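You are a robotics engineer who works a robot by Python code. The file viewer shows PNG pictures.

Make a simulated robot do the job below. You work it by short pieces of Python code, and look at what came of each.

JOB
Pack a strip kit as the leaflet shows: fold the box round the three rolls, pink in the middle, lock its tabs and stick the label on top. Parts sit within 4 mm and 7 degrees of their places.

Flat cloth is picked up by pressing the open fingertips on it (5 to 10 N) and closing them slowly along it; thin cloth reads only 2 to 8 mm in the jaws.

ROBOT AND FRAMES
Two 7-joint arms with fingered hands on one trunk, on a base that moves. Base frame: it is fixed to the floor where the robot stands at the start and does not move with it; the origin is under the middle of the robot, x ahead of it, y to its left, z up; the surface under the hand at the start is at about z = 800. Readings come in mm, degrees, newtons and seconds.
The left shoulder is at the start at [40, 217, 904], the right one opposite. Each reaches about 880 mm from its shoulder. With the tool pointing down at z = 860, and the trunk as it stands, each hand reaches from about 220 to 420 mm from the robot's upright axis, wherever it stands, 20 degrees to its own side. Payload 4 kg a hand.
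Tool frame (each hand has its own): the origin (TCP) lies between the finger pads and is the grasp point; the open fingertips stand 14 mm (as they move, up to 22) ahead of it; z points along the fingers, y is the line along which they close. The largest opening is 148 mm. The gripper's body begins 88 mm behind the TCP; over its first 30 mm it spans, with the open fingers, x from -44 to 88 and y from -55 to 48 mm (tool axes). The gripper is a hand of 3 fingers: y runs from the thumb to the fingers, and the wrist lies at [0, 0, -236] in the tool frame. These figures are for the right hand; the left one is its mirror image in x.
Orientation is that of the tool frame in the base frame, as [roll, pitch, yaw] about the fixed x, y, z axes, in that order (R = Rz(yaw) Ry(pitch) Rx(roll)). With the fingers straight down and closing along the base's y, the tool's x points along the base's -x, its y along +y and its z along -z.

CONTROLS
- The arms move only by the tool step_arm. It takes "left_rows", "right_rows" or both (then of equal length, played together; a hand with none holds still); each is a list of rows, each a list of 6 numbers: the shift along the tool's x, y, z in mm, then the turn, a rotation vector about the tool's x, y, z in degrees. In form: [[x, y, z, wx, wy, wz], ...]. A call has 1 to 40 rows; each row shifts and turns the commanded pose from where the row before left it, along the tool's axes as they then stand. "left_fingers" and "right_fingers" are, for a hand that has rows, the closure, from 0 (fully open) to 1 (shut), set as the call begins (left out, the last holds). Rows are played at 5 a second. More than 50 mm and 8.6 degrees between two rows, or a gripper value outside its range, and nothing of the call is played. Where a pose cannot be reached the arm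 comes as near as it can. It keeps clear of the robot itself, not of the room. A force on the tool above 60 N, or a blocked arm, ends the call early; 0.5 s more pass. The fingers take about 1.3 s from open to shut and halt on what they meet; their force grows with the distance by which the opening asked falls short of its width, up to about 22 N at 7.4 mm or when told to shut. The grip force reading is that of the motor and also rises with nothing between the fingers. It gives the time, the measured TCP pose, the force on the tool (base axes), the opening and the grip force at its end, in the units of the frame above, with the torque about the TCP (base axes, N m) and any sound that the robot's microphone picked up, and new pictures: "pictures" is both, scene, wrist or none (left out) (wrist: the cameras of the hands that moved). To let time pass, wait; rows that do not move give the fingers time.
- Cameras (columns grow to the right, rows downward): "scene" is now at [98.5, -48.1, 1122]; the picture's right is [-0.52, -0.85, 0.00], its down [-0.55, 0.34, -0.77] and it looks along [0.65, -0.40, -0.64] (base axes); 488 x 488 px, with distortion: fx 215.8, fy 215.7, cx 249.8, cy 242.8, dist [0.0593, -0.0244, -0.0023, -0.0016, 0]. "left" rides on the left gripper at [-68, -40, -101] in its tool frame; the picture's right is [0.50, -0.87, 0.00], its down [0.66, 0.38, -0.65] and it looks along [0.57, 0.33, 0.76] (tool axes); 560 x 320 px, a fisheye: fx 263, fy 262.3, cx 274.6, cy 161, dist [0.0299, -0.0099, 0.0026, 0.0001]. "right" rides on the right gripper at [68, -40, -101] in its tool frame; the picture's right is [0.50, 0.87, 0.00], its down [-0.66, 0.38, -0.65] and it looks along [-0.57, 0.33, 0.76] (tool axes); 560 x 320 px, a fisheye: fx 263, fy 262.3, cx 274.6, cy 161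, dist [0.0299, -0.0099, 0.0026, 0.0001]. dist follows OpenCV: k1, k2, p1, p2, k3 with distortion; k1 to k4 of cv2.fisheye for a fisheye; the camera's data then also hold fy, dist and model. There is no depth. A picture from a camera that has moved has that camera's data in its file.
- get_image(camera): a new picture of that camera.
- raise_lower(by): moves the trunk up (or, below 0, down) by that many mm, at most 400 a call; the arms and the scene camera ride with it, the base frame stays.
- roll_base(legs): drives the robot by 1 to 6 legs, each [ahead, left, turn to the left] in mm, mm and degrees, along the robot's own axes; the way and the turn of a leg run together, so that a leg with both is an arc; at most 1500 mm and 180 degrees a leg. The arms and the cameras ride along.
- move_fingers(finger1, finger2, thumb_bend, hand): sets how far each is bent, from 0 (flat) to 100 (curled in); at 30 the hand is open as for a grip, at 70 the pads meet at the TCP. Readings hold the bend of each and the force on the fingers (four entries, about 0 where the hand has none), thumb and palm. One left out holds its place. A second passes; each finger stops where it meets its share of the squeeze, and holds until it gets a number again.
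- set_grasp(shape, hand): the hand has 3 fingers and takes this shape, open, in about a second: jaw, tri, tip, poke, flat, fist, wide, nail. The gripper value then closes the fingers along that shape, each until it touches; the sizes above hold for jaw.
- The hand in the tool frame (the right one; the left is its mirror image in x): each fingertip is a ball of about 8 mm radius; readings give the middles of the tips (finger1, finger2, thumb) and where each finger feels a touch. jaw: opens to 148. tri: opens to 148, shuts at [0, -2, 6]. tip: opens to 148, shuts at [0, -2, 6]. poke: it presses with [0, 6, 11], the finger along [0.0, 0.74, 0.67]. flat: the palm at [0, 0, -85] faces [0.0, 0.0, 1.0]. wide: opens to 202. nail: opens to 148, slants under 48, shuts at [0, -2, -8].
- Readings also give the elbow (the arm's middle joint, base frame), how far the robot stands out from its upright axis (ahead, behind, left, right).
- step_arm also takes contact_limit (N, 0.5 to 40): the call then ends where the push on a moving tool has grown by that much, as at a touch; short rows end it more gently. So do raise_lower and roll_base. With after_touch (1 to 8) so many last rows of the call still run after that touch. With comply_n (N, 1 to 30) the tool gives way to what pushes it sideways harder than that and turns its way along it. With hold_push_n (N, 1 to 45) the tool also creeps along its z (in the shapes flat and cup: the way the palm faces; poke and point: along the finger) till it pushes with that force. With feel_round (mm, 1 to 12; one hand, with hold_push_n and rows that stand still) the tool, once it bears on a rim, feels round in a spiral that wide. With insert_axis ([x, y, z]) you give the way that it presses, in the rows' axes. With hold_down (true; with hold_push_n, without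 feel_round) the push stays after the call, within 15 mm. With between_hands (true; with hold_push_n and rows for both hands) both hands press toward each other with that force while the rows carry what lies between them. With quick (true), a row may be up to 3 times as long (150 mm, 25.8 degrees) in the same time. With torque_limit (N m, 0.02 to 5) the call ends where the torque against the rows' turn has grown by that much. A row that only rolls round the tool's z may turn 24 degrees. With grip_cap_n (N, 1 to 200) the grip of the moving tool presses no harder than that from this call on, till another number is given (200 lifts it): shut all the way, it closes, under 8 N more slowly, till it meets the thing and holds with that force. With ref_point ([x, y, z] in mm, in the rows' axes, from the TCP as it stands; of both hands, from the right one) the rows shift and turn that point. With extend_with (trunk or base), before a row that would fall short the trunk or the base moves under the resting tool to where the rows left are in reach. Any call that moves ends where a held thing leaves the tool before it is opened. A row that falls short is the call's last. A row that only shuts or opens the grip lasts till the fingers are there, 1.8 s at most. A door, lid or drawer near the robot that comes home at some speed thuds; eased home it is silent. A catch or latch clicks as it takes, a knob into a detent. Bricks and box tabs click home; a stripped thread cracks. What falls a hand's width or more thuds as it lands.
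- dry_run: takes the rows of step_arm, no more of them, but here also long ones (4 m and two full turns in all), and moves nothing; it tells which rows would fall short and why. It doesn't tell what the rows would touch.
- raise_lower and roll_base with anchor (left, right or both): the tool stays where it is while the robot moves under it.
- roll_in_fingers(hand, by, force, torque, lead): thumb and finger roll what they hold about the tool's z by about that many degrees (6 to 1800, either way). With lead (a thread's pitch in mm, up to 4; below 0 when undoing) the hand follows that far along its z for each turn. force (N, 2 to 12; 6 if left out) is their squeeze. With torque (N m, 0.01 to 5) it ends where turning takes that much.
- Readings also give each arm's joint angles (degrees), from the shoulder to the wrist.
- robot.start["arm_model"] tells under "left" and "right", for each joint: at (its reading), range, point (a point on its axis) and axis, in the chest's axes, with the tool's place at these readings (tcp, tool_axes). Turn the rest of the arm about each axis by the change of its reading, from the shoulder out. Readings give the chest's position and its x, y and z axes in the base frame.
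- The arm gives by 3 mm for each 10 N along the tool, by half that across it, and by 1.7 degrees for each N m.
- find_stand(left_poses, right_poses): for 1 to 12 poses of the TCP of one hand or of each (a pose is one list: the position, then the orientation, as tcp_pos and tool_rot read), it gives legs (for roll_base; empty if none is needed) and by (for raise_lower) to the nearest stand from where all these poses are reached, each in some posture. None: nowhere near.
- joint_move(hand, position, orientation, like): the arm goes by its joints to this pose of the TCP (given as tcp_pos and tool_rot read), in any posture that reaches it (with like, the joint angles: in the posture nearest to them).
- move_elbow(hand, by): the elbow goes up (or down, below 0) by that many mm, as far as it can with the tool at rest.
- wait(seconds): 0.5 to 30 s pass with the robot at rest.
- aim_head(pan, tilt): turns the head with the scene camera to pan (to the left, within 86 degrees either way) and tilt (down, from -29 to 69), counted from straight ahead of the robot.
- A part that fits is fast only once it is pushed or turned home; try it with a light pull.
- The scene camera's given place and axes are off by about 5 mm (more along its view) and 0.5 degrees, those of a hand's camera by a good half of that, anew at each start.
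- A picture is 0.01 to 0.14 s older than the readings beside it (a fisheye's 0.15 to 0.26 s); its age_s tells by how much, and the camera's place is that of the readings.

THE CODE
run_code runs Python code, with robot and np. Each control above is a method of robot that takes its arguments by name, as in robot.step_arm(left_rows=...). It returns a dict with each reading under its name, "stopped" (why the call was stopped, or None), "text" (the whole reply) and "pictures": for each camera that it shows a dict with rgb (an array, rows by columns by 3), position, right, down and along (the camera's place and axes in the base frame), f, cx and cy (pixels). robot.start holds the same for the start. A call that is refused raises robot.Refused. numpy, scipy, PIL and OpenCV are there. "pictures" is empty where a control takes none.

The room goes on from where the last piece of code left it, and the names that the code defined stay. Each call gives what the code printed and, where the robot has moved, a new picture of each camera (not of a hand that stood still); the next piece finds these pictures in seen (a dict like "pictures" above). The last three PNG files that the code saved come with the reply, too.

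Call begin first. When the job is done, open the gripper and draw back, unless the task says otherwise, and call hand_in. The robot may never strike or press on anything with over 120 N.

Request:
begin()

```text
The code runs in /workdir/runs/start0.
time: 0.0
left_tcp_pos: [447.3, -74.3, 1043.2]
left_tool_rot: [-179.9, -0.1, -179.9]
left_wrist_force: [-0.4, 0.3, 0.0]
left_torque: [-0.04, 0.03, 0.0]
left_grip_width: 148.3
left_finger_force: 0.0
left_shape: jaw
left_bend: [30.0, 30.0, 30.0]
left_finger forces: [0.1, 0.0, 0.0, 0.0, 0.0, 0.0]
left_fingertips: [[-70.8, 40.8, 6.0], [70.8, 40.9, 5.5], [-0.8, -82.4, 6.8]]
left_joint angles: [139.3, -10.3, -108.1, 42.1, -92.1, 140.5, -90.6]
left_elbow: [278.3, 122.9, 1166.1]
right_tcp_pos: [312.2, -406.2, 1124.2]
right_tool_rot: [179.9, 0.0, 180.0]
right_wrist_force: [-0.1, -0.3, 0.2]
right_torque: [-0.04, 0.01, 0.04]
right_grip_width: 147.9
right_finger_force: 0.0
right_shape: jaw
right_bend: [30.0, 30.0, 30.0]
right_finger forces: [0.0, 0.1, 0.0, 0.0, 0.0, 0.1]
right_fingertips: [[71.2, 41.2, 6.0], [-70.5, 40.7, 5.4], [0.2, -82.4, 5.6]]
right_joint angles: [-0.2, 146.7, 19.7, 70.2, -105.5, 159.2, 25.3]
right_elbow: [67.7, -406.3, 1214.8]
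trunk travel left (down, up): [-75.0, 431.0]
robot x, y, heading: [1.4, 0.9, -0.1]
stands out: [542.0, 276.0, 279.0, 498.0]
chest position: [2.6, -0.2, 902.9]
chest axes: [[1.0, 0.0, -0.0032], [0.0, 1.0, 0.002], [0.0032, -0.002, 1.0]]
head pan, tilt: [-31.5, 39.8]
at 0 s; pictures: scene, right, left
```

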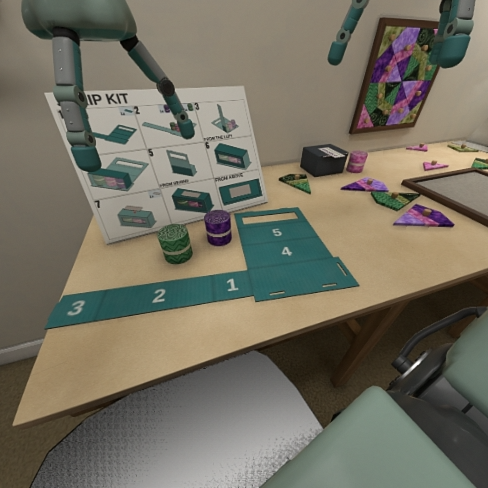

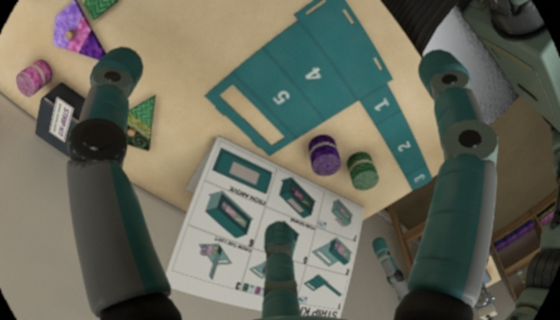

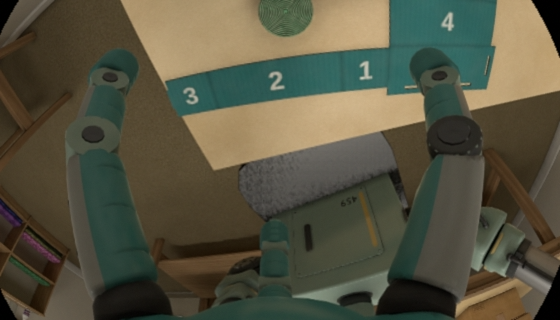

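```python
import cv2, os, json
from PIL import Image
print(os.getcwd())
print(robot.start.keys())
for k,v in robot.start['pictures'].items():
    print(k,{a:(b if a!='rgb' else b.shape) for a,b in v.items()})
def up(img,name,box=None,s=3):
    if box is not None:
        x0,y0,x1,y1=box; img=img[y0:y1,x0:x1]
    im=cv2.resize(img,None,fx=s,fy=s,interpolation=cv2.INTER_CUBIC)
    Image.fromarray(im).save(name)
P=robot.start['pictures']
up(P['scene']['rgb'],'a.png',(40,70,290,260),5)
up(P['scene']['rgb'],'b.png',None,2.5)
print(robot.start['arm_model'])
print(robot.start['text'])
```

```text
/workdir/runs/start0
dict_keys(['stopped', 'text', 'time', 'left_tcp_pos', 'left_tool_rot', 'left_wrist_force', 'left_torque', 'left_grip_width', 'left_finger_force', 'left_shape', 'left_bend', 'left_finger forces', 'left_fingertips', 'left_joint angles', 'left_elbow', 'right_tcp_pos', 'right_tool_rot', 'right_wrist_force', 'right_torque', 'right_grip_width', 'right_finger_force', 'right_shape', 'right_bend', 'right_finger forces', 'right_fingertips', 'right_joint angles', 'right_elbow', 'trunk travel left (down, up)', 'robot x, y, heading', 'stands out', 'chest position', 'chest axes', 'head pan, tilt', 'pictures', 'arm_model'])
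scene {'position': array([  98.5,  -48.1, 1122. ]), 'right': array([-0.5218, -0.8531,  0.    ]), 'down': array([-0.5489,  0.3357, -0.7656]), 'along': array([ 0.6531, -0.3994, -0.6434]), 'f': 215.8, 'cx': 249.8, 'cy': 242.8, 'fy': 215.7, 'dist': array([ 0.0593, -0.0244, -0.0023, -0.0016,  0.    ]), 'model': 'radial', 'age_s': 0.083, 'rgb': (488, 488, 3)}
right {'position': array([ 242.1, -446.1, 1224. ]), 'right': array([-0.4978,  0.8674,  0.0015]), 'down': array([0.6558, 0.3752, 0.6551]), 'along': array([ 0.5676,  0.327 , -0.7556]), 'f': 263.0, 'cx': 274.6, 'cy': 161.0, 'fy': 262.3, 'dist': array([ 0.0299, -0.0099,  0.0026,  0.0001]), 'model': 'fisheye', 'age_s': 0.201, 'rgb': (320, 560, 3)}
left {'position': array([ 514.5, -112.2, 1143.5]), 'right': array([-0.4992, -0.8665, -0.0015]), 'down': array([-0.6553,  0.3763,  0.6548]), 'along': array([-0.5668,  0.3279, -0.7558]), 'f': 263.0, 'cx': 274.6, 'cy': 161.0, 'fy': 262.3, 'dist': array([ 0.0299, -0.0099,  0.0026,  0.0001]), 'model': 'fisheye', 'age_s': 0.229, 'rgb': (320, 560, 3)}
{'left': {'at': [139.32, -10.35, -108.06, 42.12, -92.12, 140.54, -90.6], 'range': [[-66.0, 170.0], [-23.0, 147.0], [-147.0, 147.0], [2.0, 144.0], [-164.0, 164.0], [-164.0, 164.0], [-172.0, 172.0]], 'point': [[37.1, 148.2, 0.7], [37.1, 218.3, 0.5], [107.1, 198.8, 82.5], [274.1, 125.1, 264.0], [333.8, 74.9, 316.1], [439.1, -68.7, 379.3], [439.4, -68.9, 324.3]], 'axis': [[0.0, -1.0, 0.002], [-0.7605, 0.0013, 0.6493], [-0.6388, 0.1782, -0.7485], [0.7592, 0.3038, -0.5756], [-0.5575, 0.7599, -0.3343], [-0.0126, 0.8676, 0.497], [-0.0051, 0.0036, 1.0]], 'slides': [False, False, False, False, False, False, False], 'tcp': [440.3, -69.5, 143.6], 'tool_axes': [[-1.0, -0.0012, -0.0051], [-0.0012, 1.0, -0.0036], [0.0051, -0.0036, -1.0]]}, 'right': {'at': [-0.23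, 146.72, 19.71, 70.21, -105.47, 159.24, 25.27], 'range': [[-66.0, 170.0], [-23.0, 147.0], [-147.0, 147.0], [2.0, 144.0], [-164.0, 164.0], [-164.0, 164.0], [-172.0, 172.0]], 'point': [[37.1, -144.6, 1.2], [37.1, -214.8, 1.4], [37.2, -274.7, 93.1], [65.7, -406.1, 312.6], [134.9, -417.3, 375.0], [302.3, -402.1, 461.2], [302.6, -402.3, 406.2]], 'axis': [[0.0, -1.0, 0.002], [-1.0, 0.0, 0.0009], [0.0007, -0.5471, 0.8371], [-0.3368, 0.788, 0.5153], [0.8862, 0.0804, 0.4563], [0.7866, 0.3676, -0.4962], [0.0062, -0.0024, -1.0]], 'slides': [False, False, False, False, False, False, False], 'tcp': [303.7, -402.7, 225.5], 'tool_axes': [[-1.0, 0.0011, -0.0062], [0.0011, 1.0, -0.0024], [0.0062, -0.0024, -1.0]]}}
time: 0.0
left_tcp_pos: [447.3, -74.3, 1043.2]
left_tool_rot: [-179.9, -0.1, -179.9]
left_wrist_force: [-0.4, 0.3, 0.0]
left_torque: [-0.04, 0.03, 0.0]
left_grip_width: 148.3
left_finger_force: 0.0
left_shape: jaw
left_bend: [30.0, 30.0, 30.0]
left_finger forces: [0.1, 0.0, 0.0, 0.0, 0.0, 0.0]
left_fingertips: [[-70.8, 40.8, 6.0], [70.8, 40.9, 5.5], [-0.8, -82.4, 6.8]]
left_joint angles: [139.3, -10.3, -108.1, 42.1, -92.1, 140.5, -90.6]
left_elbow: [278.3, 122.9, 1166.1]
right_tcp_pos: [312.2, -406.2, 1124.2]
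right_tool_rot: [179.9, 0.0, 180.0]
right_wrist_force: [-0.1, -0.3, 0.2]
right_torque: [-0.04, 0.01, 0.04]
right_grip_width: 147.9
right_finger_force: 0.0
right_shape: jaw
right_bend: [30.0, 30.0, 30.0]
right_finger forces: [0.0, 0.1, 0.0, 0.0, 0.0, 0.1]
right_fingertips: [[71.2, 41.2, 6.0], [-70.5, 40.7, 5.4], [0.2, -82.4, 5.6]]
right_joint angles: [-0.2, 146.7, 19.7, 70.2, -105.5, 159.2, 25.3]
right_elbow: [67.7, -406.3, 1214.8]
trunk travel left (down, up): [-75.0, 431.0]
robot x, y, heading: [1.4, 0.9, -0.1]
stands out: [542.0, 276.0, 279.0, 498.0]
chest position: [2.6, -0.2, 902.9]
chest axes: [[1.0, 0.0, -0.0032], [0.0, 1.0, 0.002], [0.0032, -0.002, 1.0]]
head pan, tilt: [-31.5, 39.8]
at 0 s; pictures: a.png, b.png
```

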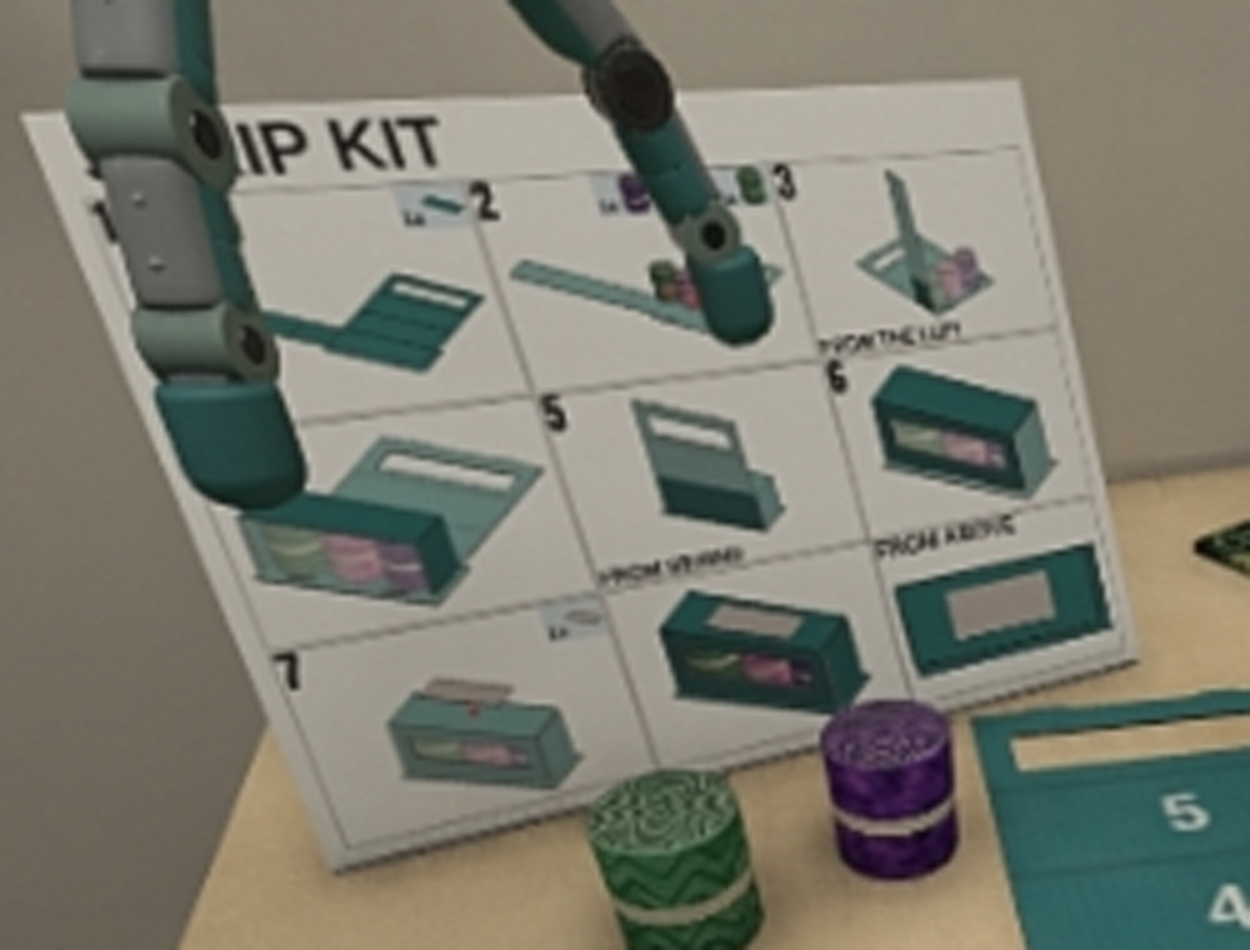

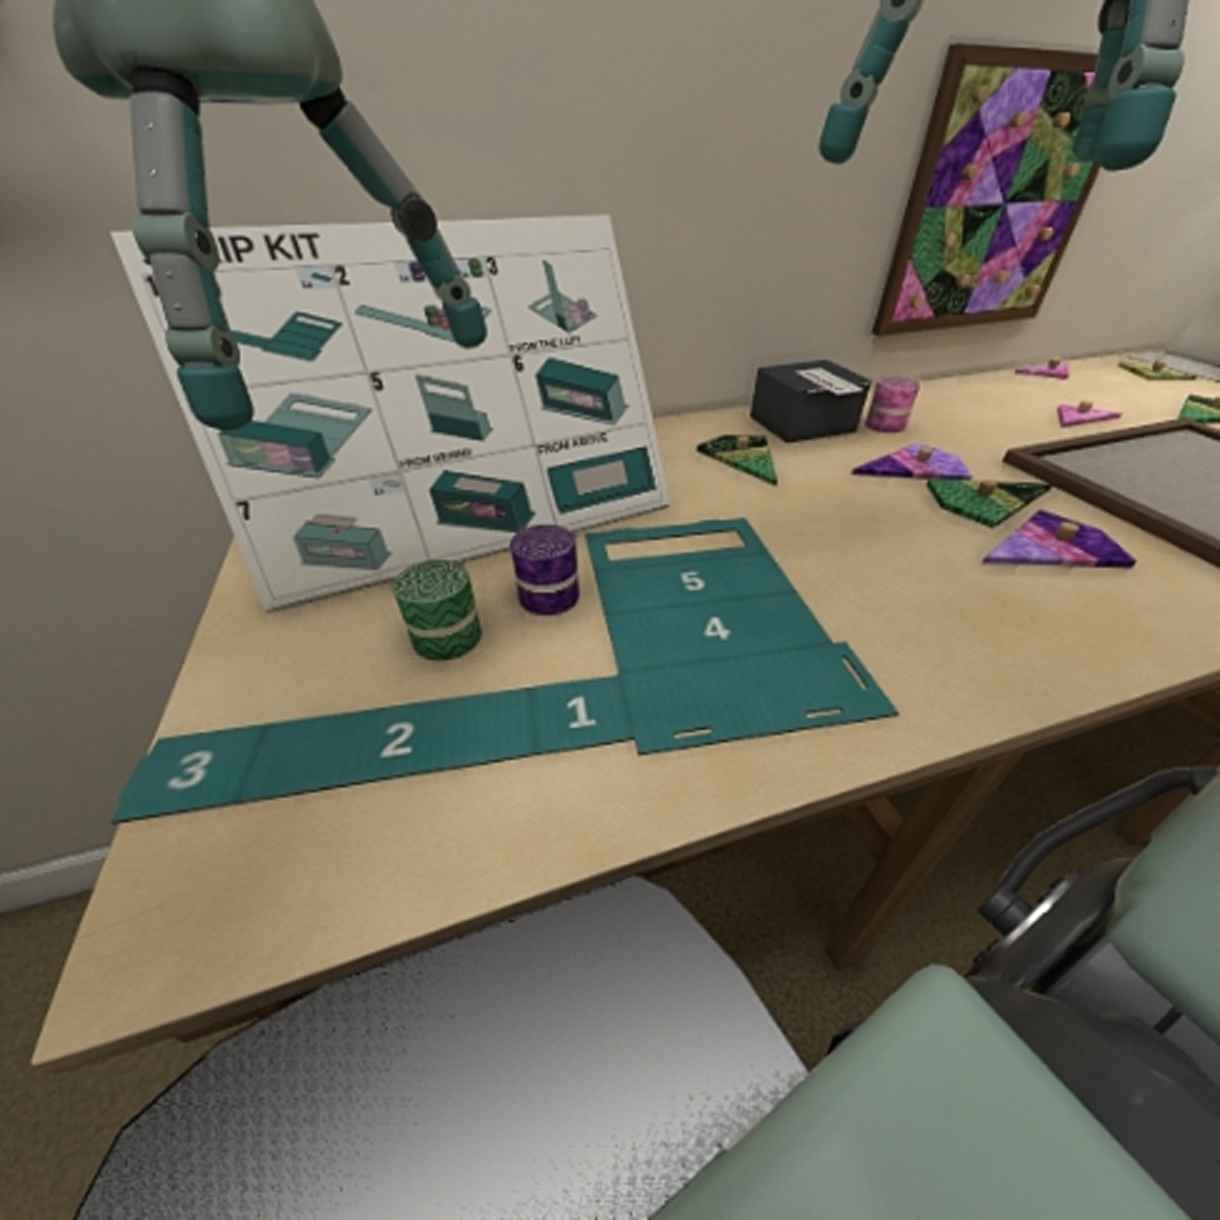

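```python
from scipy.spatial.transform import Rotation as Rot
np.set_printoptions(precision=1,suppress=True,linewidth=150)
def camR(c): return np.array([c['right'],c['down'],c['along']],float)
def camK(c): return np.array([[c['f'],0,c['cx']],[0,c.get('fy',c['f']),c['cy']],[0,0,1.]])
def proj(c,pts):
    pts=np.asarray(pts,float); sh=pts.shape[:-1]
    p=(pts.reshape(-1,3)-c['position'])@camR(c).T
    d=np.asarray(c['dist'],float)
    if c['model']=='fisheye':
        r=np.hypot(p[:,0],p[:,1]); th=np.arctan2(r,p[:,2])
        thd=th*(1+d[0]*th**2+d[1]*th**4+d[2]*th**6+d[3]*th**8)
        s=thd/np.maximum(r,1e-9); x=p[:,0]*s; y=p[:,1]*s
        bad=th>1.6
    else:
        z=np.maximum(p[:,2],1e-6); a=p[:,0]/z; b=p[:,1]/z; r2=a*a+b*b
        k=1+d[0]*r2+d[1]*r2**2+d[4]*r2**3
        x=a*k+2*d[2]*a*b+d[3]*(r2+2*a*a); y=b*k+d[2]*(r2+2*b*b)+2*d[3]*a*b
        bad=(p[:,2]<=0)|(r2>3.0)
    uv=np.stack([c['f']*x+c['cx'],c['fy']*y+c['cy']],-1)
    uv[bad]=-1000
    return uv.reshape(*sh,2)
def ray(c,uv):
    uv=np.asarray(uv,float).reshape(-1,1,2)
    d=np.asarray(c['dist'],float)
    if c['model']=='fisheye':
        x=(uv[:,0,0]-c['cx'])/c['f']; y=(uv[:,0,1]-c['cy'])/c['fy']; thd=np.hypot(x,y); th=thd.copy()
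        for _ in range(20): th=thd/(1+d[0]*th**2+d[1]*th**4+d[2]*th**6+d[3]*th**8)
        s=np.sin(th)/np.maximum(thd,1e-9); v=np.stack([x*s,y*s,np.cos(th)],-1)
    else:
        n=cv2.undistortPointsIter(uv,camK(c),d,None,None,(3,50,1e-9))[:,0]
        v=np.c_[n,np.ones(len(n))]; v/=np.linalg.norm(v,axis=1)[:,None]
    return v@camR(c)
def onz(c,uv,z):
    v=ray(c,uv); t=(z-c['position'][2])/v[:,2]
    return c['position']+v*t[:,None]
def tri(obs):
    A=np.zeros((3,3));b=np.zeros(3)
    for c,uv in obs:
        v=ray(c,uv)[0];M=np.eye(3)-np.outer(v,v);A+=M;b+=M@c['position']
    p=np.linalg.solve(A,b)
    return p,[float(np.linalg.norm(np.cross(p-c['position'],ray(c,uv)[0]))) for c,uv in obs]
def planeview(c,o,ex,ey,xr,yr,s=2,name=None,grid=50):
    # picture right = ex, picture up = ey
    xs=np.arange(xr[0],xr[1],1/s); ys=np.arange(yr[1],yr[0],-1/s)
    X,Y=np.meshgrid(xs,ys)
    pts=np.asarray(o,float)+X[...,None]*np.asarray(ex,float)+Y[...,None]*np.asarray(ey,float)
    uv=proj(c,pts).astype(np.float32)
    im=cv2.remap(c['rgb'],uv[...,0],uv[...,1],cv2.INTER_CUBIC)
    im=np.ascontiguousarray(im)
    if grid:
        ov=im.copy()
        for x in range(int(np.ceil(xr[0]/grid))*grid,int(xr[1]),grid):
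            u=int(round((x-xr[0])*s)); cv2.line(ov,(u,0),(u,im.shape[0]),(255,255,0),1); cv2.putText(im,str(x),(u+2,12),0,0.4,(255,0,0),1);cv2.putText(ov,str(x),(u+2,12),0,0.4,(255,0,0),1)
        for y in range(int(np.ceil(yr[0]/grid))*grid,int(yr[1]),grid):
            v=int(round((yr[1]-y)*s)); cv2.line(ov,(0,v),(im.shape[1],v),(255,255,0),1); cv2.putText(im,str(y),(2,v-2),0,0.4,(255,0,0),1);cv2.putText(ov,str(y),(2,v-2),0,0.4,(255,0,0),1)
        im=cv2.addWeighted(im,0.7,ov,0.3,0)
    if name: Image.fromarray(im).save(name)
    return im
# top view: right = -y, up = +x
planeview(P['scene'],[0,0,800],[0,-1,0],[1,0,0],(-200,900),(0,750),1.2,'a.png')
planeview(P['right'],[0,0,800],[0,-1,0],[1,0,0],(-200,900),(0,750),1.2,'b.png')
planeview(P['left'],[0,0,800],[0,-1,0],[1,0,0],(-200,900),(0,750),1.2,'c.png')
```

```text
at 0 s; pictures: a.png, b.png, c.png
```

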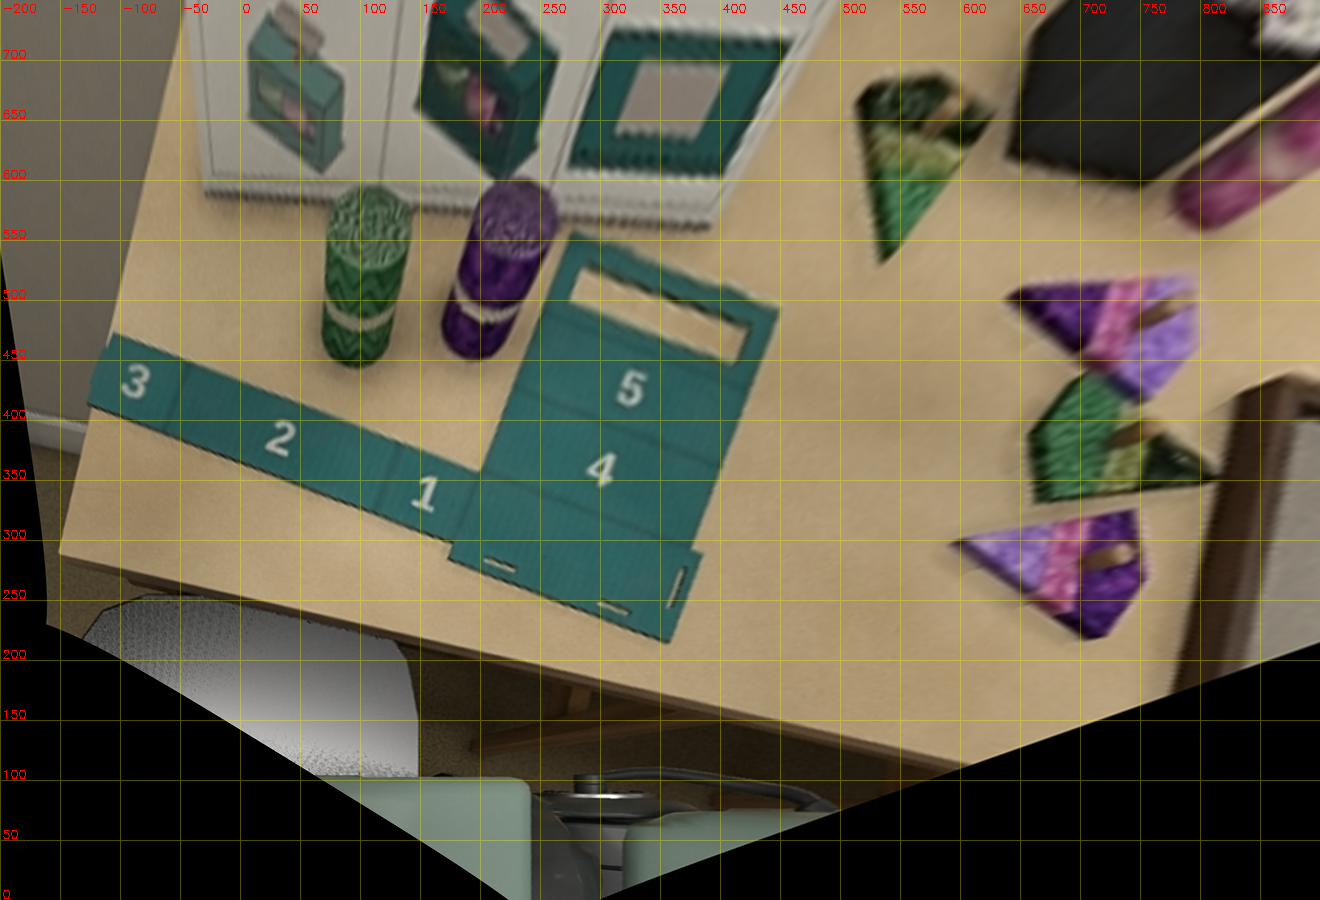

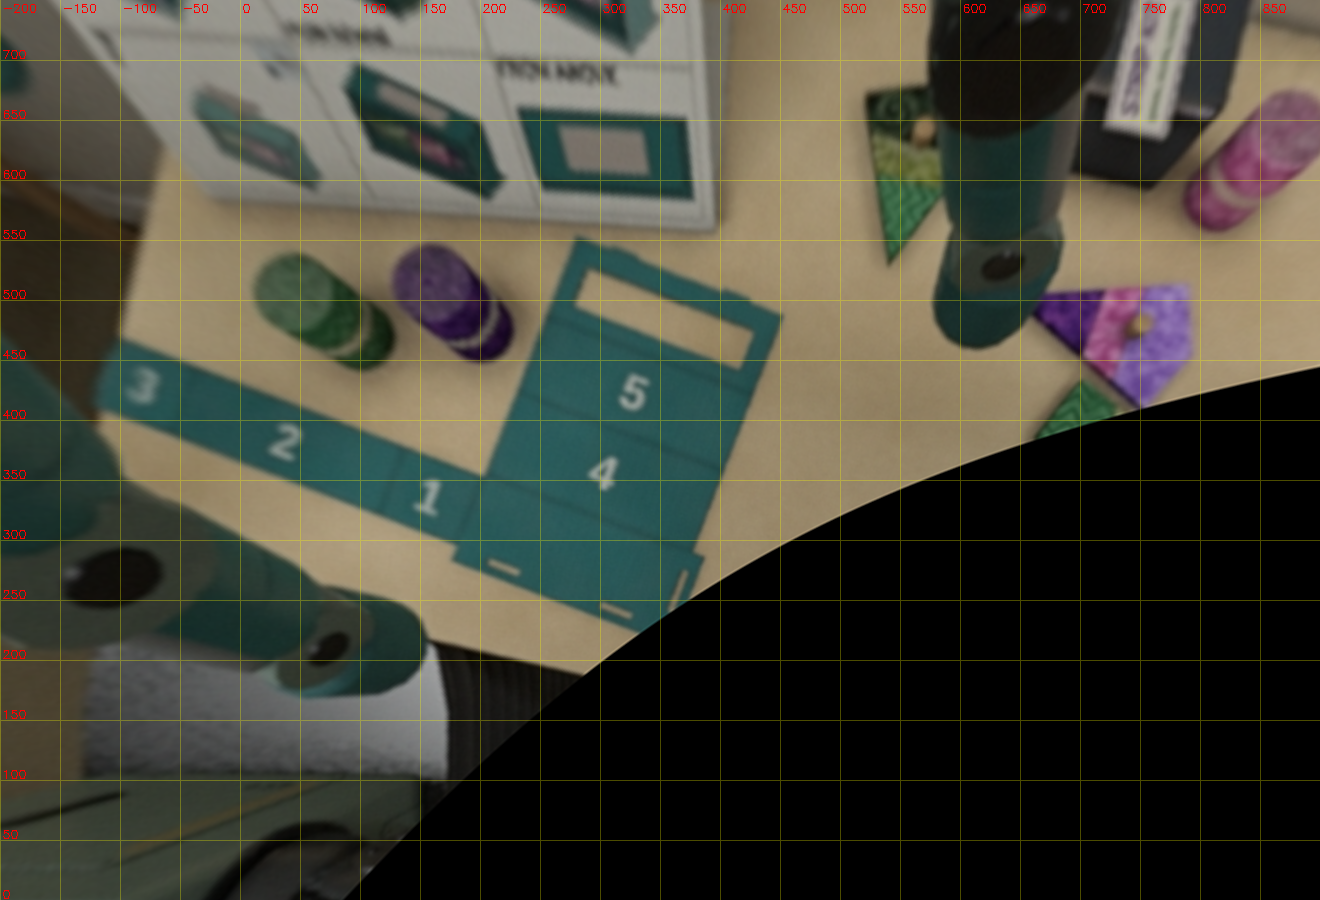

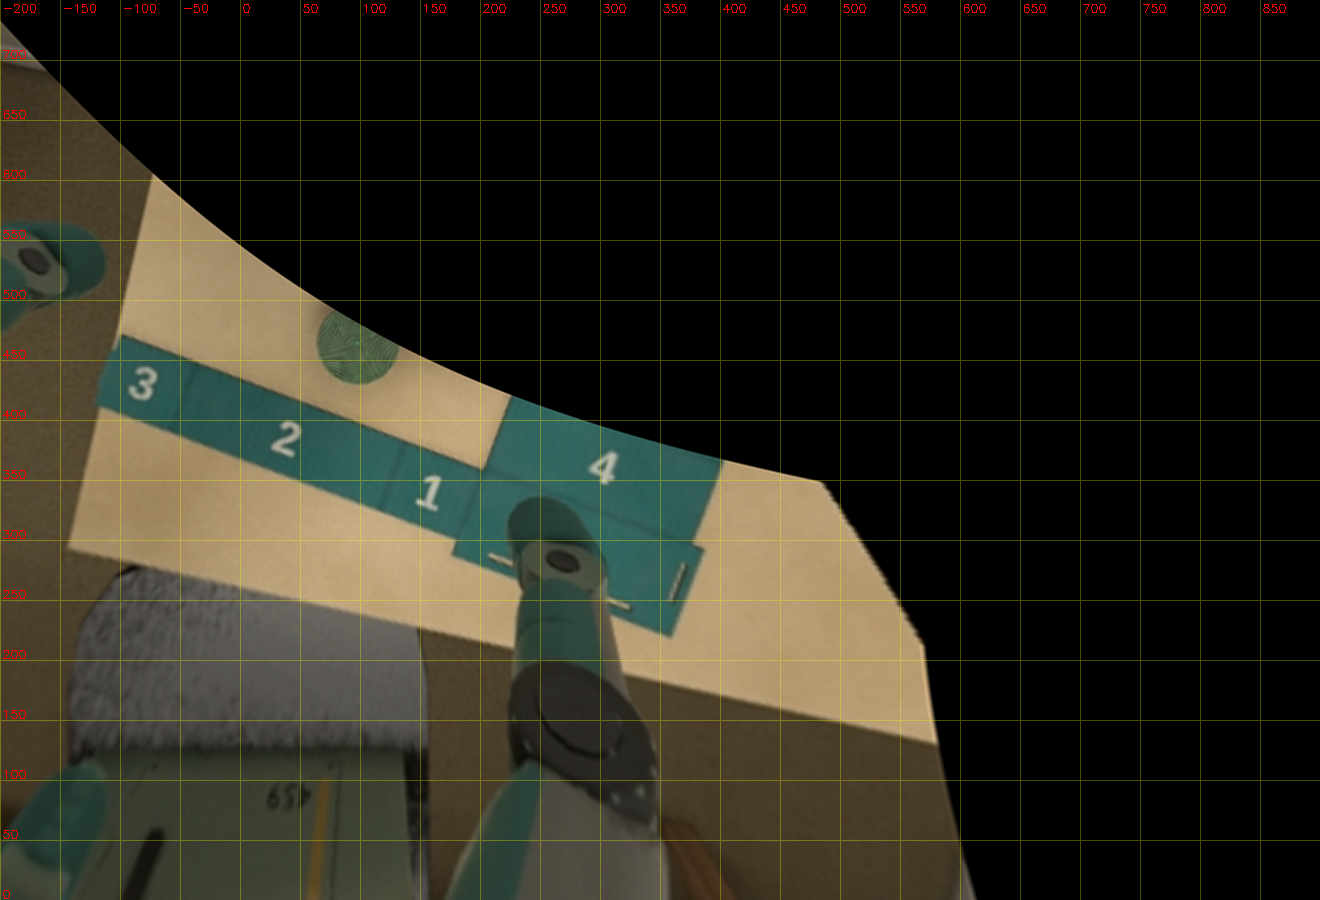

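```python
import time
S=dict(robot.start)
def upd(r):
    for k,v in r.items():
        if k not in('pictures',): S[k]=v
    return r
def Rrpy(rpy): return Rot.from_euler('xyz',rpy,degrees=True).as_matrix()
def rpy(R): return Rot.from_matrix(R).as_euler('xyz',degrees=True)
def pose(h): return np.array(S[h+'_tcp_pos'],float),Rrpy(S[h+'_tool_rot'])
def Rz(a): return Rot.from_euler('z',a,degrees=True).as_matrix()
def Rx(a): return Rot.from_euler('x',a,degrees=True).as_matrix()
def Ry(a): return Rot.from_euler('y',a,degrees=True).as_matrix()
def Rax(ax,a):
    ax=np.asarray(ax,float); return Rot.from_rotvec(ax/np.linalg.norm(ax)*np.radians(a)).as_matrix()
DOWN=np.diag([-1.,1,-1])
def mkrows(p,R,wps,step=30,rstep=7,minrows=1):
    rows=[]
    for (q,Q) in wps:
        q=np.asarray(q,float)
        rv=Rot.from_matrix(R.T@Q).as_rotvec()
        n=int(max(minrows,np.ceil(np.linalg.norm(q-p)/step),np.ceil(np.degrees(np.linalg.norm(rv))/rstep)))
        dp=(q-p)/n; dR=Rot.from_rotvec(rv/n).as_matrix()
        for i in range(n):
            rows.append([float(x) for x in list(R.T@dp)+list(np.degrees(rv/n))]); R=R@dR
        p=q;R=Q
    return rows
def brief(r,hs=('left','right')):
    for h in hs:
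        if h+'_tcp_pos' in S:
            print(h,'p',S[h+'_tcp_pos'],'rot',S[h+'_tool_rot'],'F',S[h+'_wrist_force'],'T',S[h+'_torque'],'w',S[h+'_grip_width'],'gf',S[h+'_finger_force'])
    if r.get('stopped'): print('STOPPED:',r['stopped'])
    for k in r:
        if 'sound' in k or 'heard' in k: print(k,r[k])
def dry(h,wps):
    p,R=pose(h); rows=mkrows(p,R,wps,step=45,rstep=8)
    if len(rows)>40: rows=mkrows(p,R,wps,step=200,rstep=30)
    r=robot.dry_run(**{h+'_rows':rows}); return r['text']
def go(h,wps,fingers=None,step=30,rstep=7,pictures=None,quiet=False,pad=0,**kw):
    if isinstance(wps,tuple): wps=[wps]
    p,R=pose(h); rows=mkrows(p,R,wps,step,rstep)+[[0]*6]*pad
    r=None
    while rows:
        a={h+'_rows':rows[:40]}; rows=rows[40:]
        if fingers is not None: a[h+'_fingers']=fingers
        if pictures and not rows: a['pictures']=pictures
        r=upd(robot.step_arm(**a,**kw))
        if r['stopped']: break
    if not quiet: brief(r,(h,))
    return r
CAMP={'right':np.array([68,-40,-101.]),'left':np.array([-68,-40,-101.])}
CAMR={}
for h in('left','right'):
    p,R=pose(h); CAMR[h]=camR(P[h])@R
    print(h,R.T@(P[h]['position']-p)); print(np.round(CAMR[h],3).tolist())
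# leaflet corners
for a,b in [((107,243),None),((267,203),None)]: print(onz(P['scene'],a,800))
print(tri([(P['scene'],(244,86)),(P['right'],(167,280))]))
print(tri([(P['scene'],(267,202)),(P['right'],(220,136))]))
for h,t in [('left',([400,200,1080],DOWN)),('left',([420,-100,1000],Ry(-30)@DOWN)),('right',([420,-200,1000],Rz(-30)@Ry(-30)@DOWN))]:
    print(dry(h,[t]))
```

```text
left [ -67.   -38.2 -100.4]
[[0.501, -0.866, 0.004], [0.656, 0.376, -0.654], [0.565, 0.33, 0.756]]
right [ 70.1 -39.7 -99.9]
[[0.498, 0.867, 0.0], [-0.656, 0.376, -0.654], [-0.568, 0.326, 0.756]]
[[592.6  28.2 800. ]]
[[ 555. -387.  800.]]
(array([ 694.7, -397.8, 1060.5]), [3.9378239030984643, 3.9378778061321635])
(array([ 558.3, -390. ,  800.1]), [0.8993529568842124, 0.8987012468024941])
every row is in reach
left fingertips at the last pose, as now bent (base frame): [[469.0, 243.0, 1075.0], [327.0, 243.0, 1075.0], [398.0, 120.0, 1075.0]]
every row is in reach
left fingertips at the last pose, as now bent (base frame): [[483.0, -57.0, 1031.0], [360.0, -57.0, 960.0], [421.0, -180.0, 995.0]]
every row is in reach
right fingertips at the last pose, as now bent (base frame): [[388.0, -135.0, 961.0], [494.0, -197.0, 1032.0], [380.0, -273.0, 996.0]]
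at 0 s; pictures: scene
```

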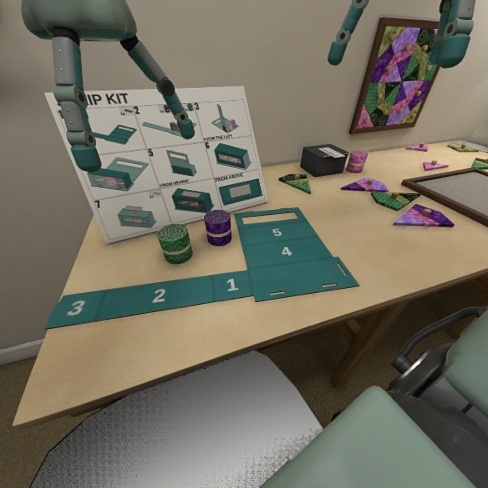

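```python
r=go('left',([400,220,1080],DOWN),step=40)
Rt=Rz(-5)@Ry(-32)@Rz(-30)@DOWN
cam=np.array([385,-168,1066.])
pt=cam-Rt@CAMP['right']; print(pt)
print(dry('right',[(pt,Rt)]))
r=go('right',(pt,Rt),step=40,pictures='both')
print(r['text'])
L0=r['pictures']
lo=np.array([592,28,800.]); lex=np.array([557,-389,800.])-lo; lex/=np.linalg.norm(lex)
ley=np.array([695,-398,1060.])-np.array([557,-389,800.]); ley-=lex*(ley@lex); ley/=np.linalg.norm(ley)
planeview(L0['right'],lo,lex,ley,(-10,430),(-10,310),3,'a.png',grid=0);
```

```text
left p [399.2, 220.8, 1080.5] rot [-179.9, -0.1, -179.9] F [0.5, -0.4, -0.8] T [-0.04, -0.02, 0.01] w 148.3 gf 0.1
[ 505.  -177.9 1022.2]
every row is in reach
right fingertips at the last pose, as now bent (base frame): [[478.0, -105.0, 997.0], [575.0, -184.0, 1062.0], [465.0, -246.0, 997.0]]
right p [502.3, -178.0, 1024.0] rot [162.6, 27.6, 140.6] F [0.4, 0.2, -0.6] T [-0.01, 0.0, -0.02] w 147.9 gf 0.0
time: 6.0
left_tcp_pos: [397.3, 221.8, 1079.6]
left_tool_rot: [-179.9, -0.1, -179.9]
left_wrist_force: [-0.7, 0.1, 0.5]
left_torque: [-0.01, 0.01, 0.01]
left_grip_width: 148.3
left_finger_force: 0.1
left_shape: jaw
left_bend: [30.0, 30.0, 30.0]
left_finger forces: [0.0, 0.2, 0.0, 0.0, 0.0, 0.0]
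left_fingertips: [[-70.8, 40.8, 6.0], [70.8, 40.9, 5.5], [-0.8, -82.4, 6.8]]
left_joint angles: [154.5, 29.7, -119.0, 76.4, -97.0, 144.5, -105.5]
left_elbow: [193.7, 375.2, 1196.8]
right_tcp_pos: [502.3, -178.0, 1024.0]
right_tool_rot: [162.6, 27.6, 140.6]
right_wrist_force: [0.4, 0.2, -0.6]
right_torque: [-0.01, 0.0, -0.02]
right_grip_width: 147.9
right_finger_force: 0.0
right_shape: jaw
right_bend: [30.0, 30.0, 30.0]
right_finger forces: [0.1, 0.1, 0.1, 0.1, 0.0, 0.0]
right_fingertips: [[71.2, 41.2, 6.0], [-70.5, 40.7, 5.4], [0.2, -82.4, 5.6]]
right_joint angles: [-37.7, 145.3, 77.6, 99.6, -110.0, 108.3, 152.2]
right_elbow: [239.9, -401.1, 1153.0]
right joints allow a turn about the tool's z of: [20.0, -320.0]
trunk travel left (down, up): [-75.0, 431.0]
robot x, y, heading: [1.4, 0.9, -0.1]
stands out: [587.0, 276.0, 455.0, 472.0]
chest position: [2.8, 0.3, 902.7]
chest axes: [[1.0, 0.0, -0.0035], [0.0, 1.0, 0.0], [0.0035, 0.0, 1.0]]
head pan, tilt: [-31.5, 39.8]
at 6 s; pictures: scene, right, left, a.png
```

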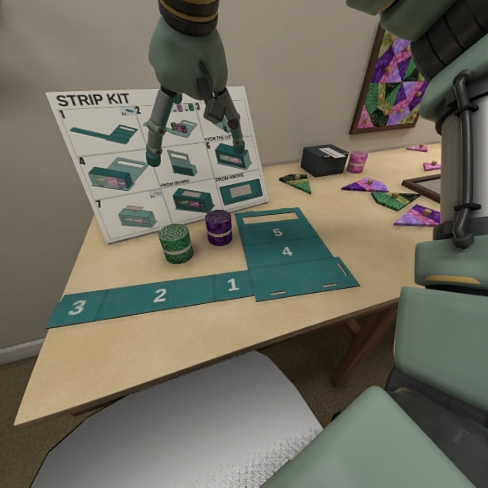

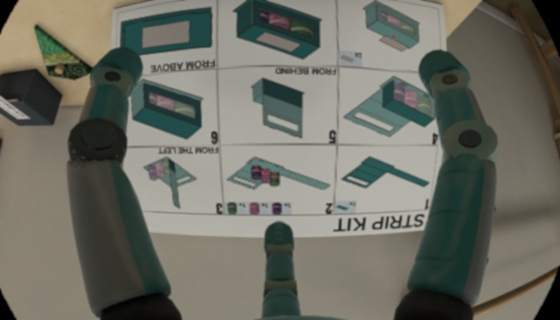

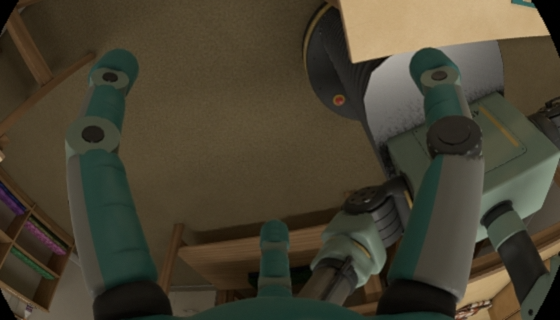

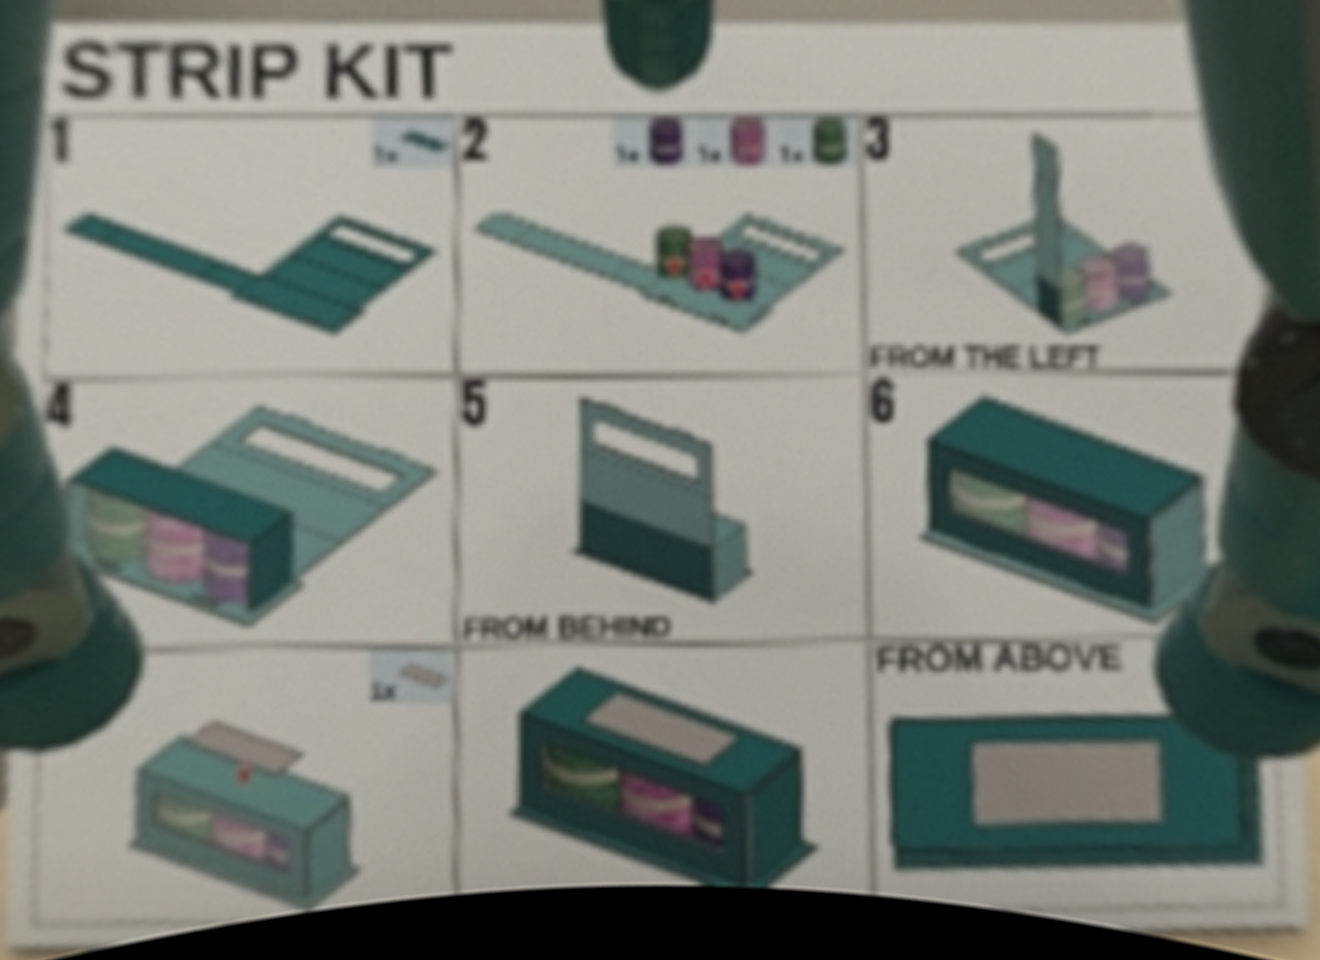

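```python
def lookpose(h,target,dist,az,el,pix=(275,115),roll=0):
    # camera looks at target from dist, heading az (deg, base), el deg below horizontal; picture-down = away/up side
    d=np.array([np.cos(np.radians(az))*np.cos(np.radians(el)),np.sin(np.radians(az))*np.cos(np.radians(el)),-np.sin(np.radians(el))])
    right=np.array([-np.sin(np.radians(az)),np.cos(np.radians(az)),0])
    down=np.cross(d,right)
    Rc=np.array([right,down,d])
    Rc=Rc@Rax(d,roll).T
    a=np.degrees((pix[1]-161)/262.3)
    Rc=Rc@Rax(Rc[0],a).T
    R=Rc.T@CAMR[h]
    R=Rot.from_matrix(R).as_matrix()
    cam=np.asarray(target,float)-d*dist
    return cam-R@CAMP[h],R
VIEWS=[]
t=lookpose('right',[340,-290,800],270,-20,75)
print(t[0],rpy(t[1])); print(dry('right',[t]))
r=go('right',[(np.array([400,-250,1050.]),t[1]),t],step=40,pad=2,pictures='wrist')
VIEWS.append(r['pictures']['right'])
ang=-20.5
U=np.array([np.sin(np.radians(ang)),-np.cos(np.radians(ang)),0]);V=np.array([np.cos(np.radians(ang)),np.sin(np.radians(ang)),0]);Z=np.array([0,0,1.])
O=np.array([357,-202,800.])
planeview(VIEWS[-1],O,U,V,(-100,240),(-100,240),3.5,'a.png',grid=20);
```

```text
[ 320.1 -281.8  942.1] [-172.   -13.7  129.2]
every row is in reach
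right fingertips at the last pose, as now bent (base frame): [[306.0, -201.0, 948.0], [393.0, -308.0, 914.0], [258.0, -335.0, 947.0]]
right p [405.9, -245.7, 1048.0] rot [-174.3, -11.7, 130.5] F [0.5, 0.4, -0.3] T [0.01, -0.02, 0.0] w 147.9 gf 0.1
at 8 s; pictures: scene, right, a.png
```

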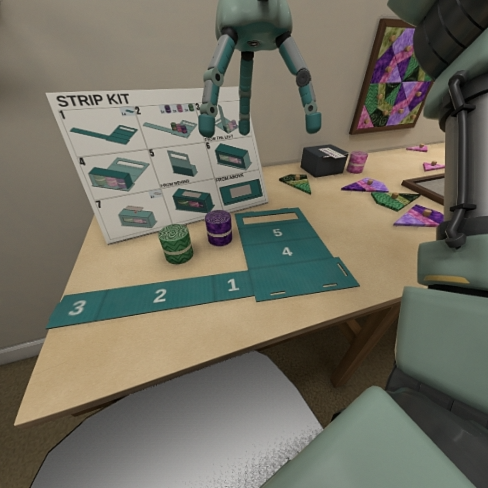

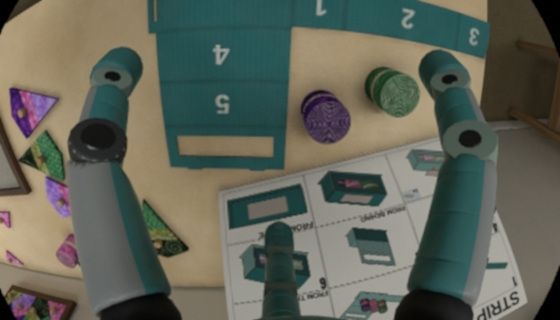

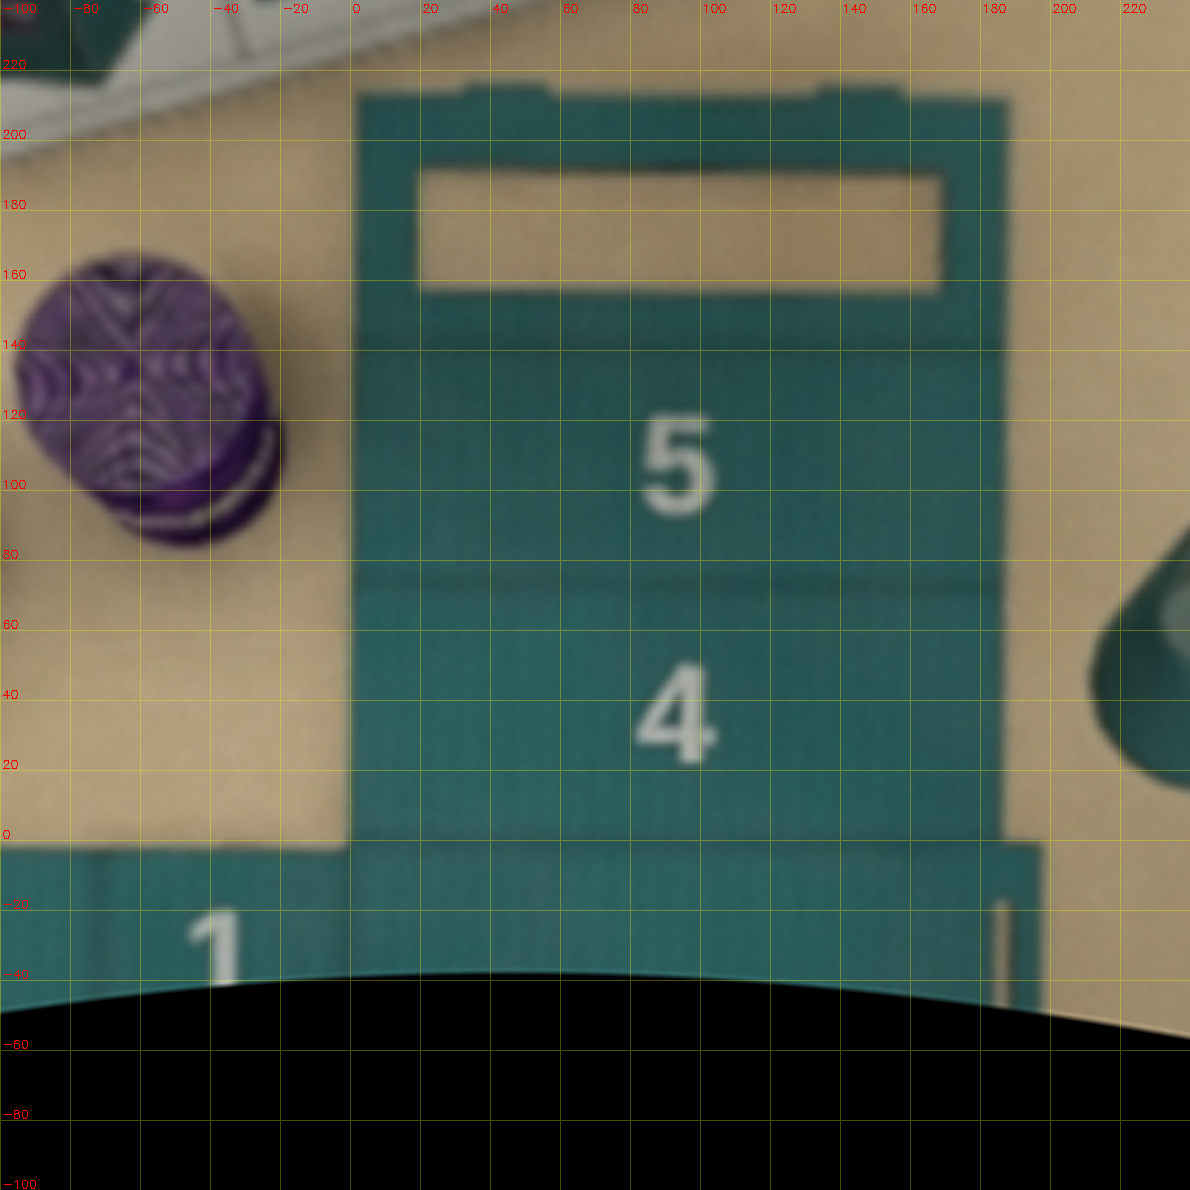

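```python
print(r['text'])
```

```text
time: 8.2
left_tcp_pos: [397.4, 221.7, 1079.6]
left_tool_rot: [-179.9, -0.1, -179.9]
left_wrist_force: [0.0, 0.9, 0.6]
left_torque: [0.04, 0.0, 0.02]
left_grip_width: 148.3
left_finger_force: 0.1
left_shape: jaw
left_bend: [30.0, 30.0, 30.0]
left_finger forces: [0.1, 0.1, 0.0, 0.0, 0.0, 0.1]
left_fingertips: [[-70.8, 40.8, 6.0], [70.8, 40.9, 5.5], [-0.8, -82.4, 6.8]]
left_joint angles: [154.5, 29.8, -118.9, 76.6, -96.9, 144.4, -105.3]
left_elbow: [193.7, 375.2, 1196.8]
right_tcp_pos: [405.9, -245.7, 1048.0]
right_tool_rot: [-174.3, -11.7, 130.5]
right_wrist_force: [0.5, 0.4, -0.3]
right_torque: [0.01, -0.02, 0.0]
right_grip_width: 147.9
right_finger_force: 0.1
right_shape: jaw
right_bend: [30.0, 30.0, 30.0]
right_finger forces: [0.0, 0.1, 0.0, 0.0, 0.0, 0.0]
right_fingertips: [[71.2, 41.2, 6.0], [-70.5, 40.7, 5.4], [0.2, -82.4, 5.6]]
right_joint angles: [-35.8, 146.0, 66.6, 72.3, -112.6, 164.1, 106.8]
right_elbow: [238.3, -400.9, 1155.8]
right hand out of reach, approached as far as the arm can: row 8 (row 8: joint 2, 6 at its end (1 is at the shoulder); short by 7.0 mm and 3.0 degrees)
right joints allow a turn about the tool's z of: [60.0, -280.0]
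trunk travel left (down, up): [-75.0, 431.0]
robot x, y, heading: [1.4, 0.9, -0.1]
stands out: [516.0, 276.0, 456.0, 476.0]
chest position: [3.2, -0.4, 904.4]
chest axes: [[1.0, 0.0, -0.0037], [0.0, 1.0, 0.0002], [0.0037, -0.0002, 1.0]]
head pan, tilt: [-31.5, 39.8]
at 8 s; pictures: none, as the robot has not moved
```

```python
def extra(r):
    out=[]
    for l in r['text'].split('\n'):
        k=l.split(':')[0]
        if k in('time','trunk travel left (down, up)','robot x, y, heading','stands out','chest position','chest axes','head pan, tilt'): continue
        if k.startswith('left_') or k.startswith('right_') or 'joints allow a turn' in k: continue
        out.append(l)
    return out
def brief(r,hs=('left','right')):
    for h in hs:
        print(h,'p',S[h+'_tcp_pos'],'rot',S[h+'_tool_rot'],'F',S[h+'_wrist_force'],'T',S[h+'_torque'],'w',S[h+'_grip_width'],'gf',S[h+'_finger_force'],'q',np.round(S[h+'_joint angles']).astype(int).tolist())
    if r.get('stopped'): print('STOPPED:',r['stopped'])
    for l in extra(r): print('  >>',l)
AM=robot.start['arm_model']
def fk_chest(h,q,full=False):
    m=AM[h]; R=np.eye(3); t=np.zeros(3); pts=[]; axs=[]
    for i in range(7):
        a=np.array(m['axis'][i]);a/=np.linalg.norm(a); p=np.array(m['point'][i])
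        pts.append(R@p+t); axs.append(R@a)
        Ri=Rot.from_rotvec(a*np.radians(q[i]-m['at'][i])).as_matrix()
        t=R@(p-Ri@p)+t; R=R@Ri
    tcp=R@np.array(m['tcp'])+t; Rt=R@np.array(m['tool_axes']).T
    return (tcp,Rt,np.array(pts),np.array(axs)) if full else (tcp,Rt)
def chest(): return np.array(S['chest position']),np.array(S['chest axes']).T
for h in('left','right'):
    c,C=chest(); p,R=fk_chest(h,S[h+'_joint angles'])
    print(h,C@p+c,rpy(C@R),pose(h)[0],S[h+'_tool_rot'])
ims=[]
for pan,tilt in[(-86,55),(0,65),(86,55)]:
    r=upd(robot.aim_head(pan=pan,tilt=tilt)); ims.append(r['pictures']['scene']['rgb'])
Image.fromarray(np.hstack(ims[::-1])).save('a.png')
r=upd(robot.aim_head(pan=-31.5,tilt=40))
```

```text
left [ 395.1  223.3 1082.5] [-179.9    0.1 -180. ] [ 397.4  221.7 1079.6] [-179.9, -0.1, -179.9]
right [ 402.4 -244.2 1049.7] [-174.4  -11.5  130.5] [ 405.9 -245.7 1048. ] [-174.3, -11.7, 130.5]
at 16 s; pictures: scene, a.png
```

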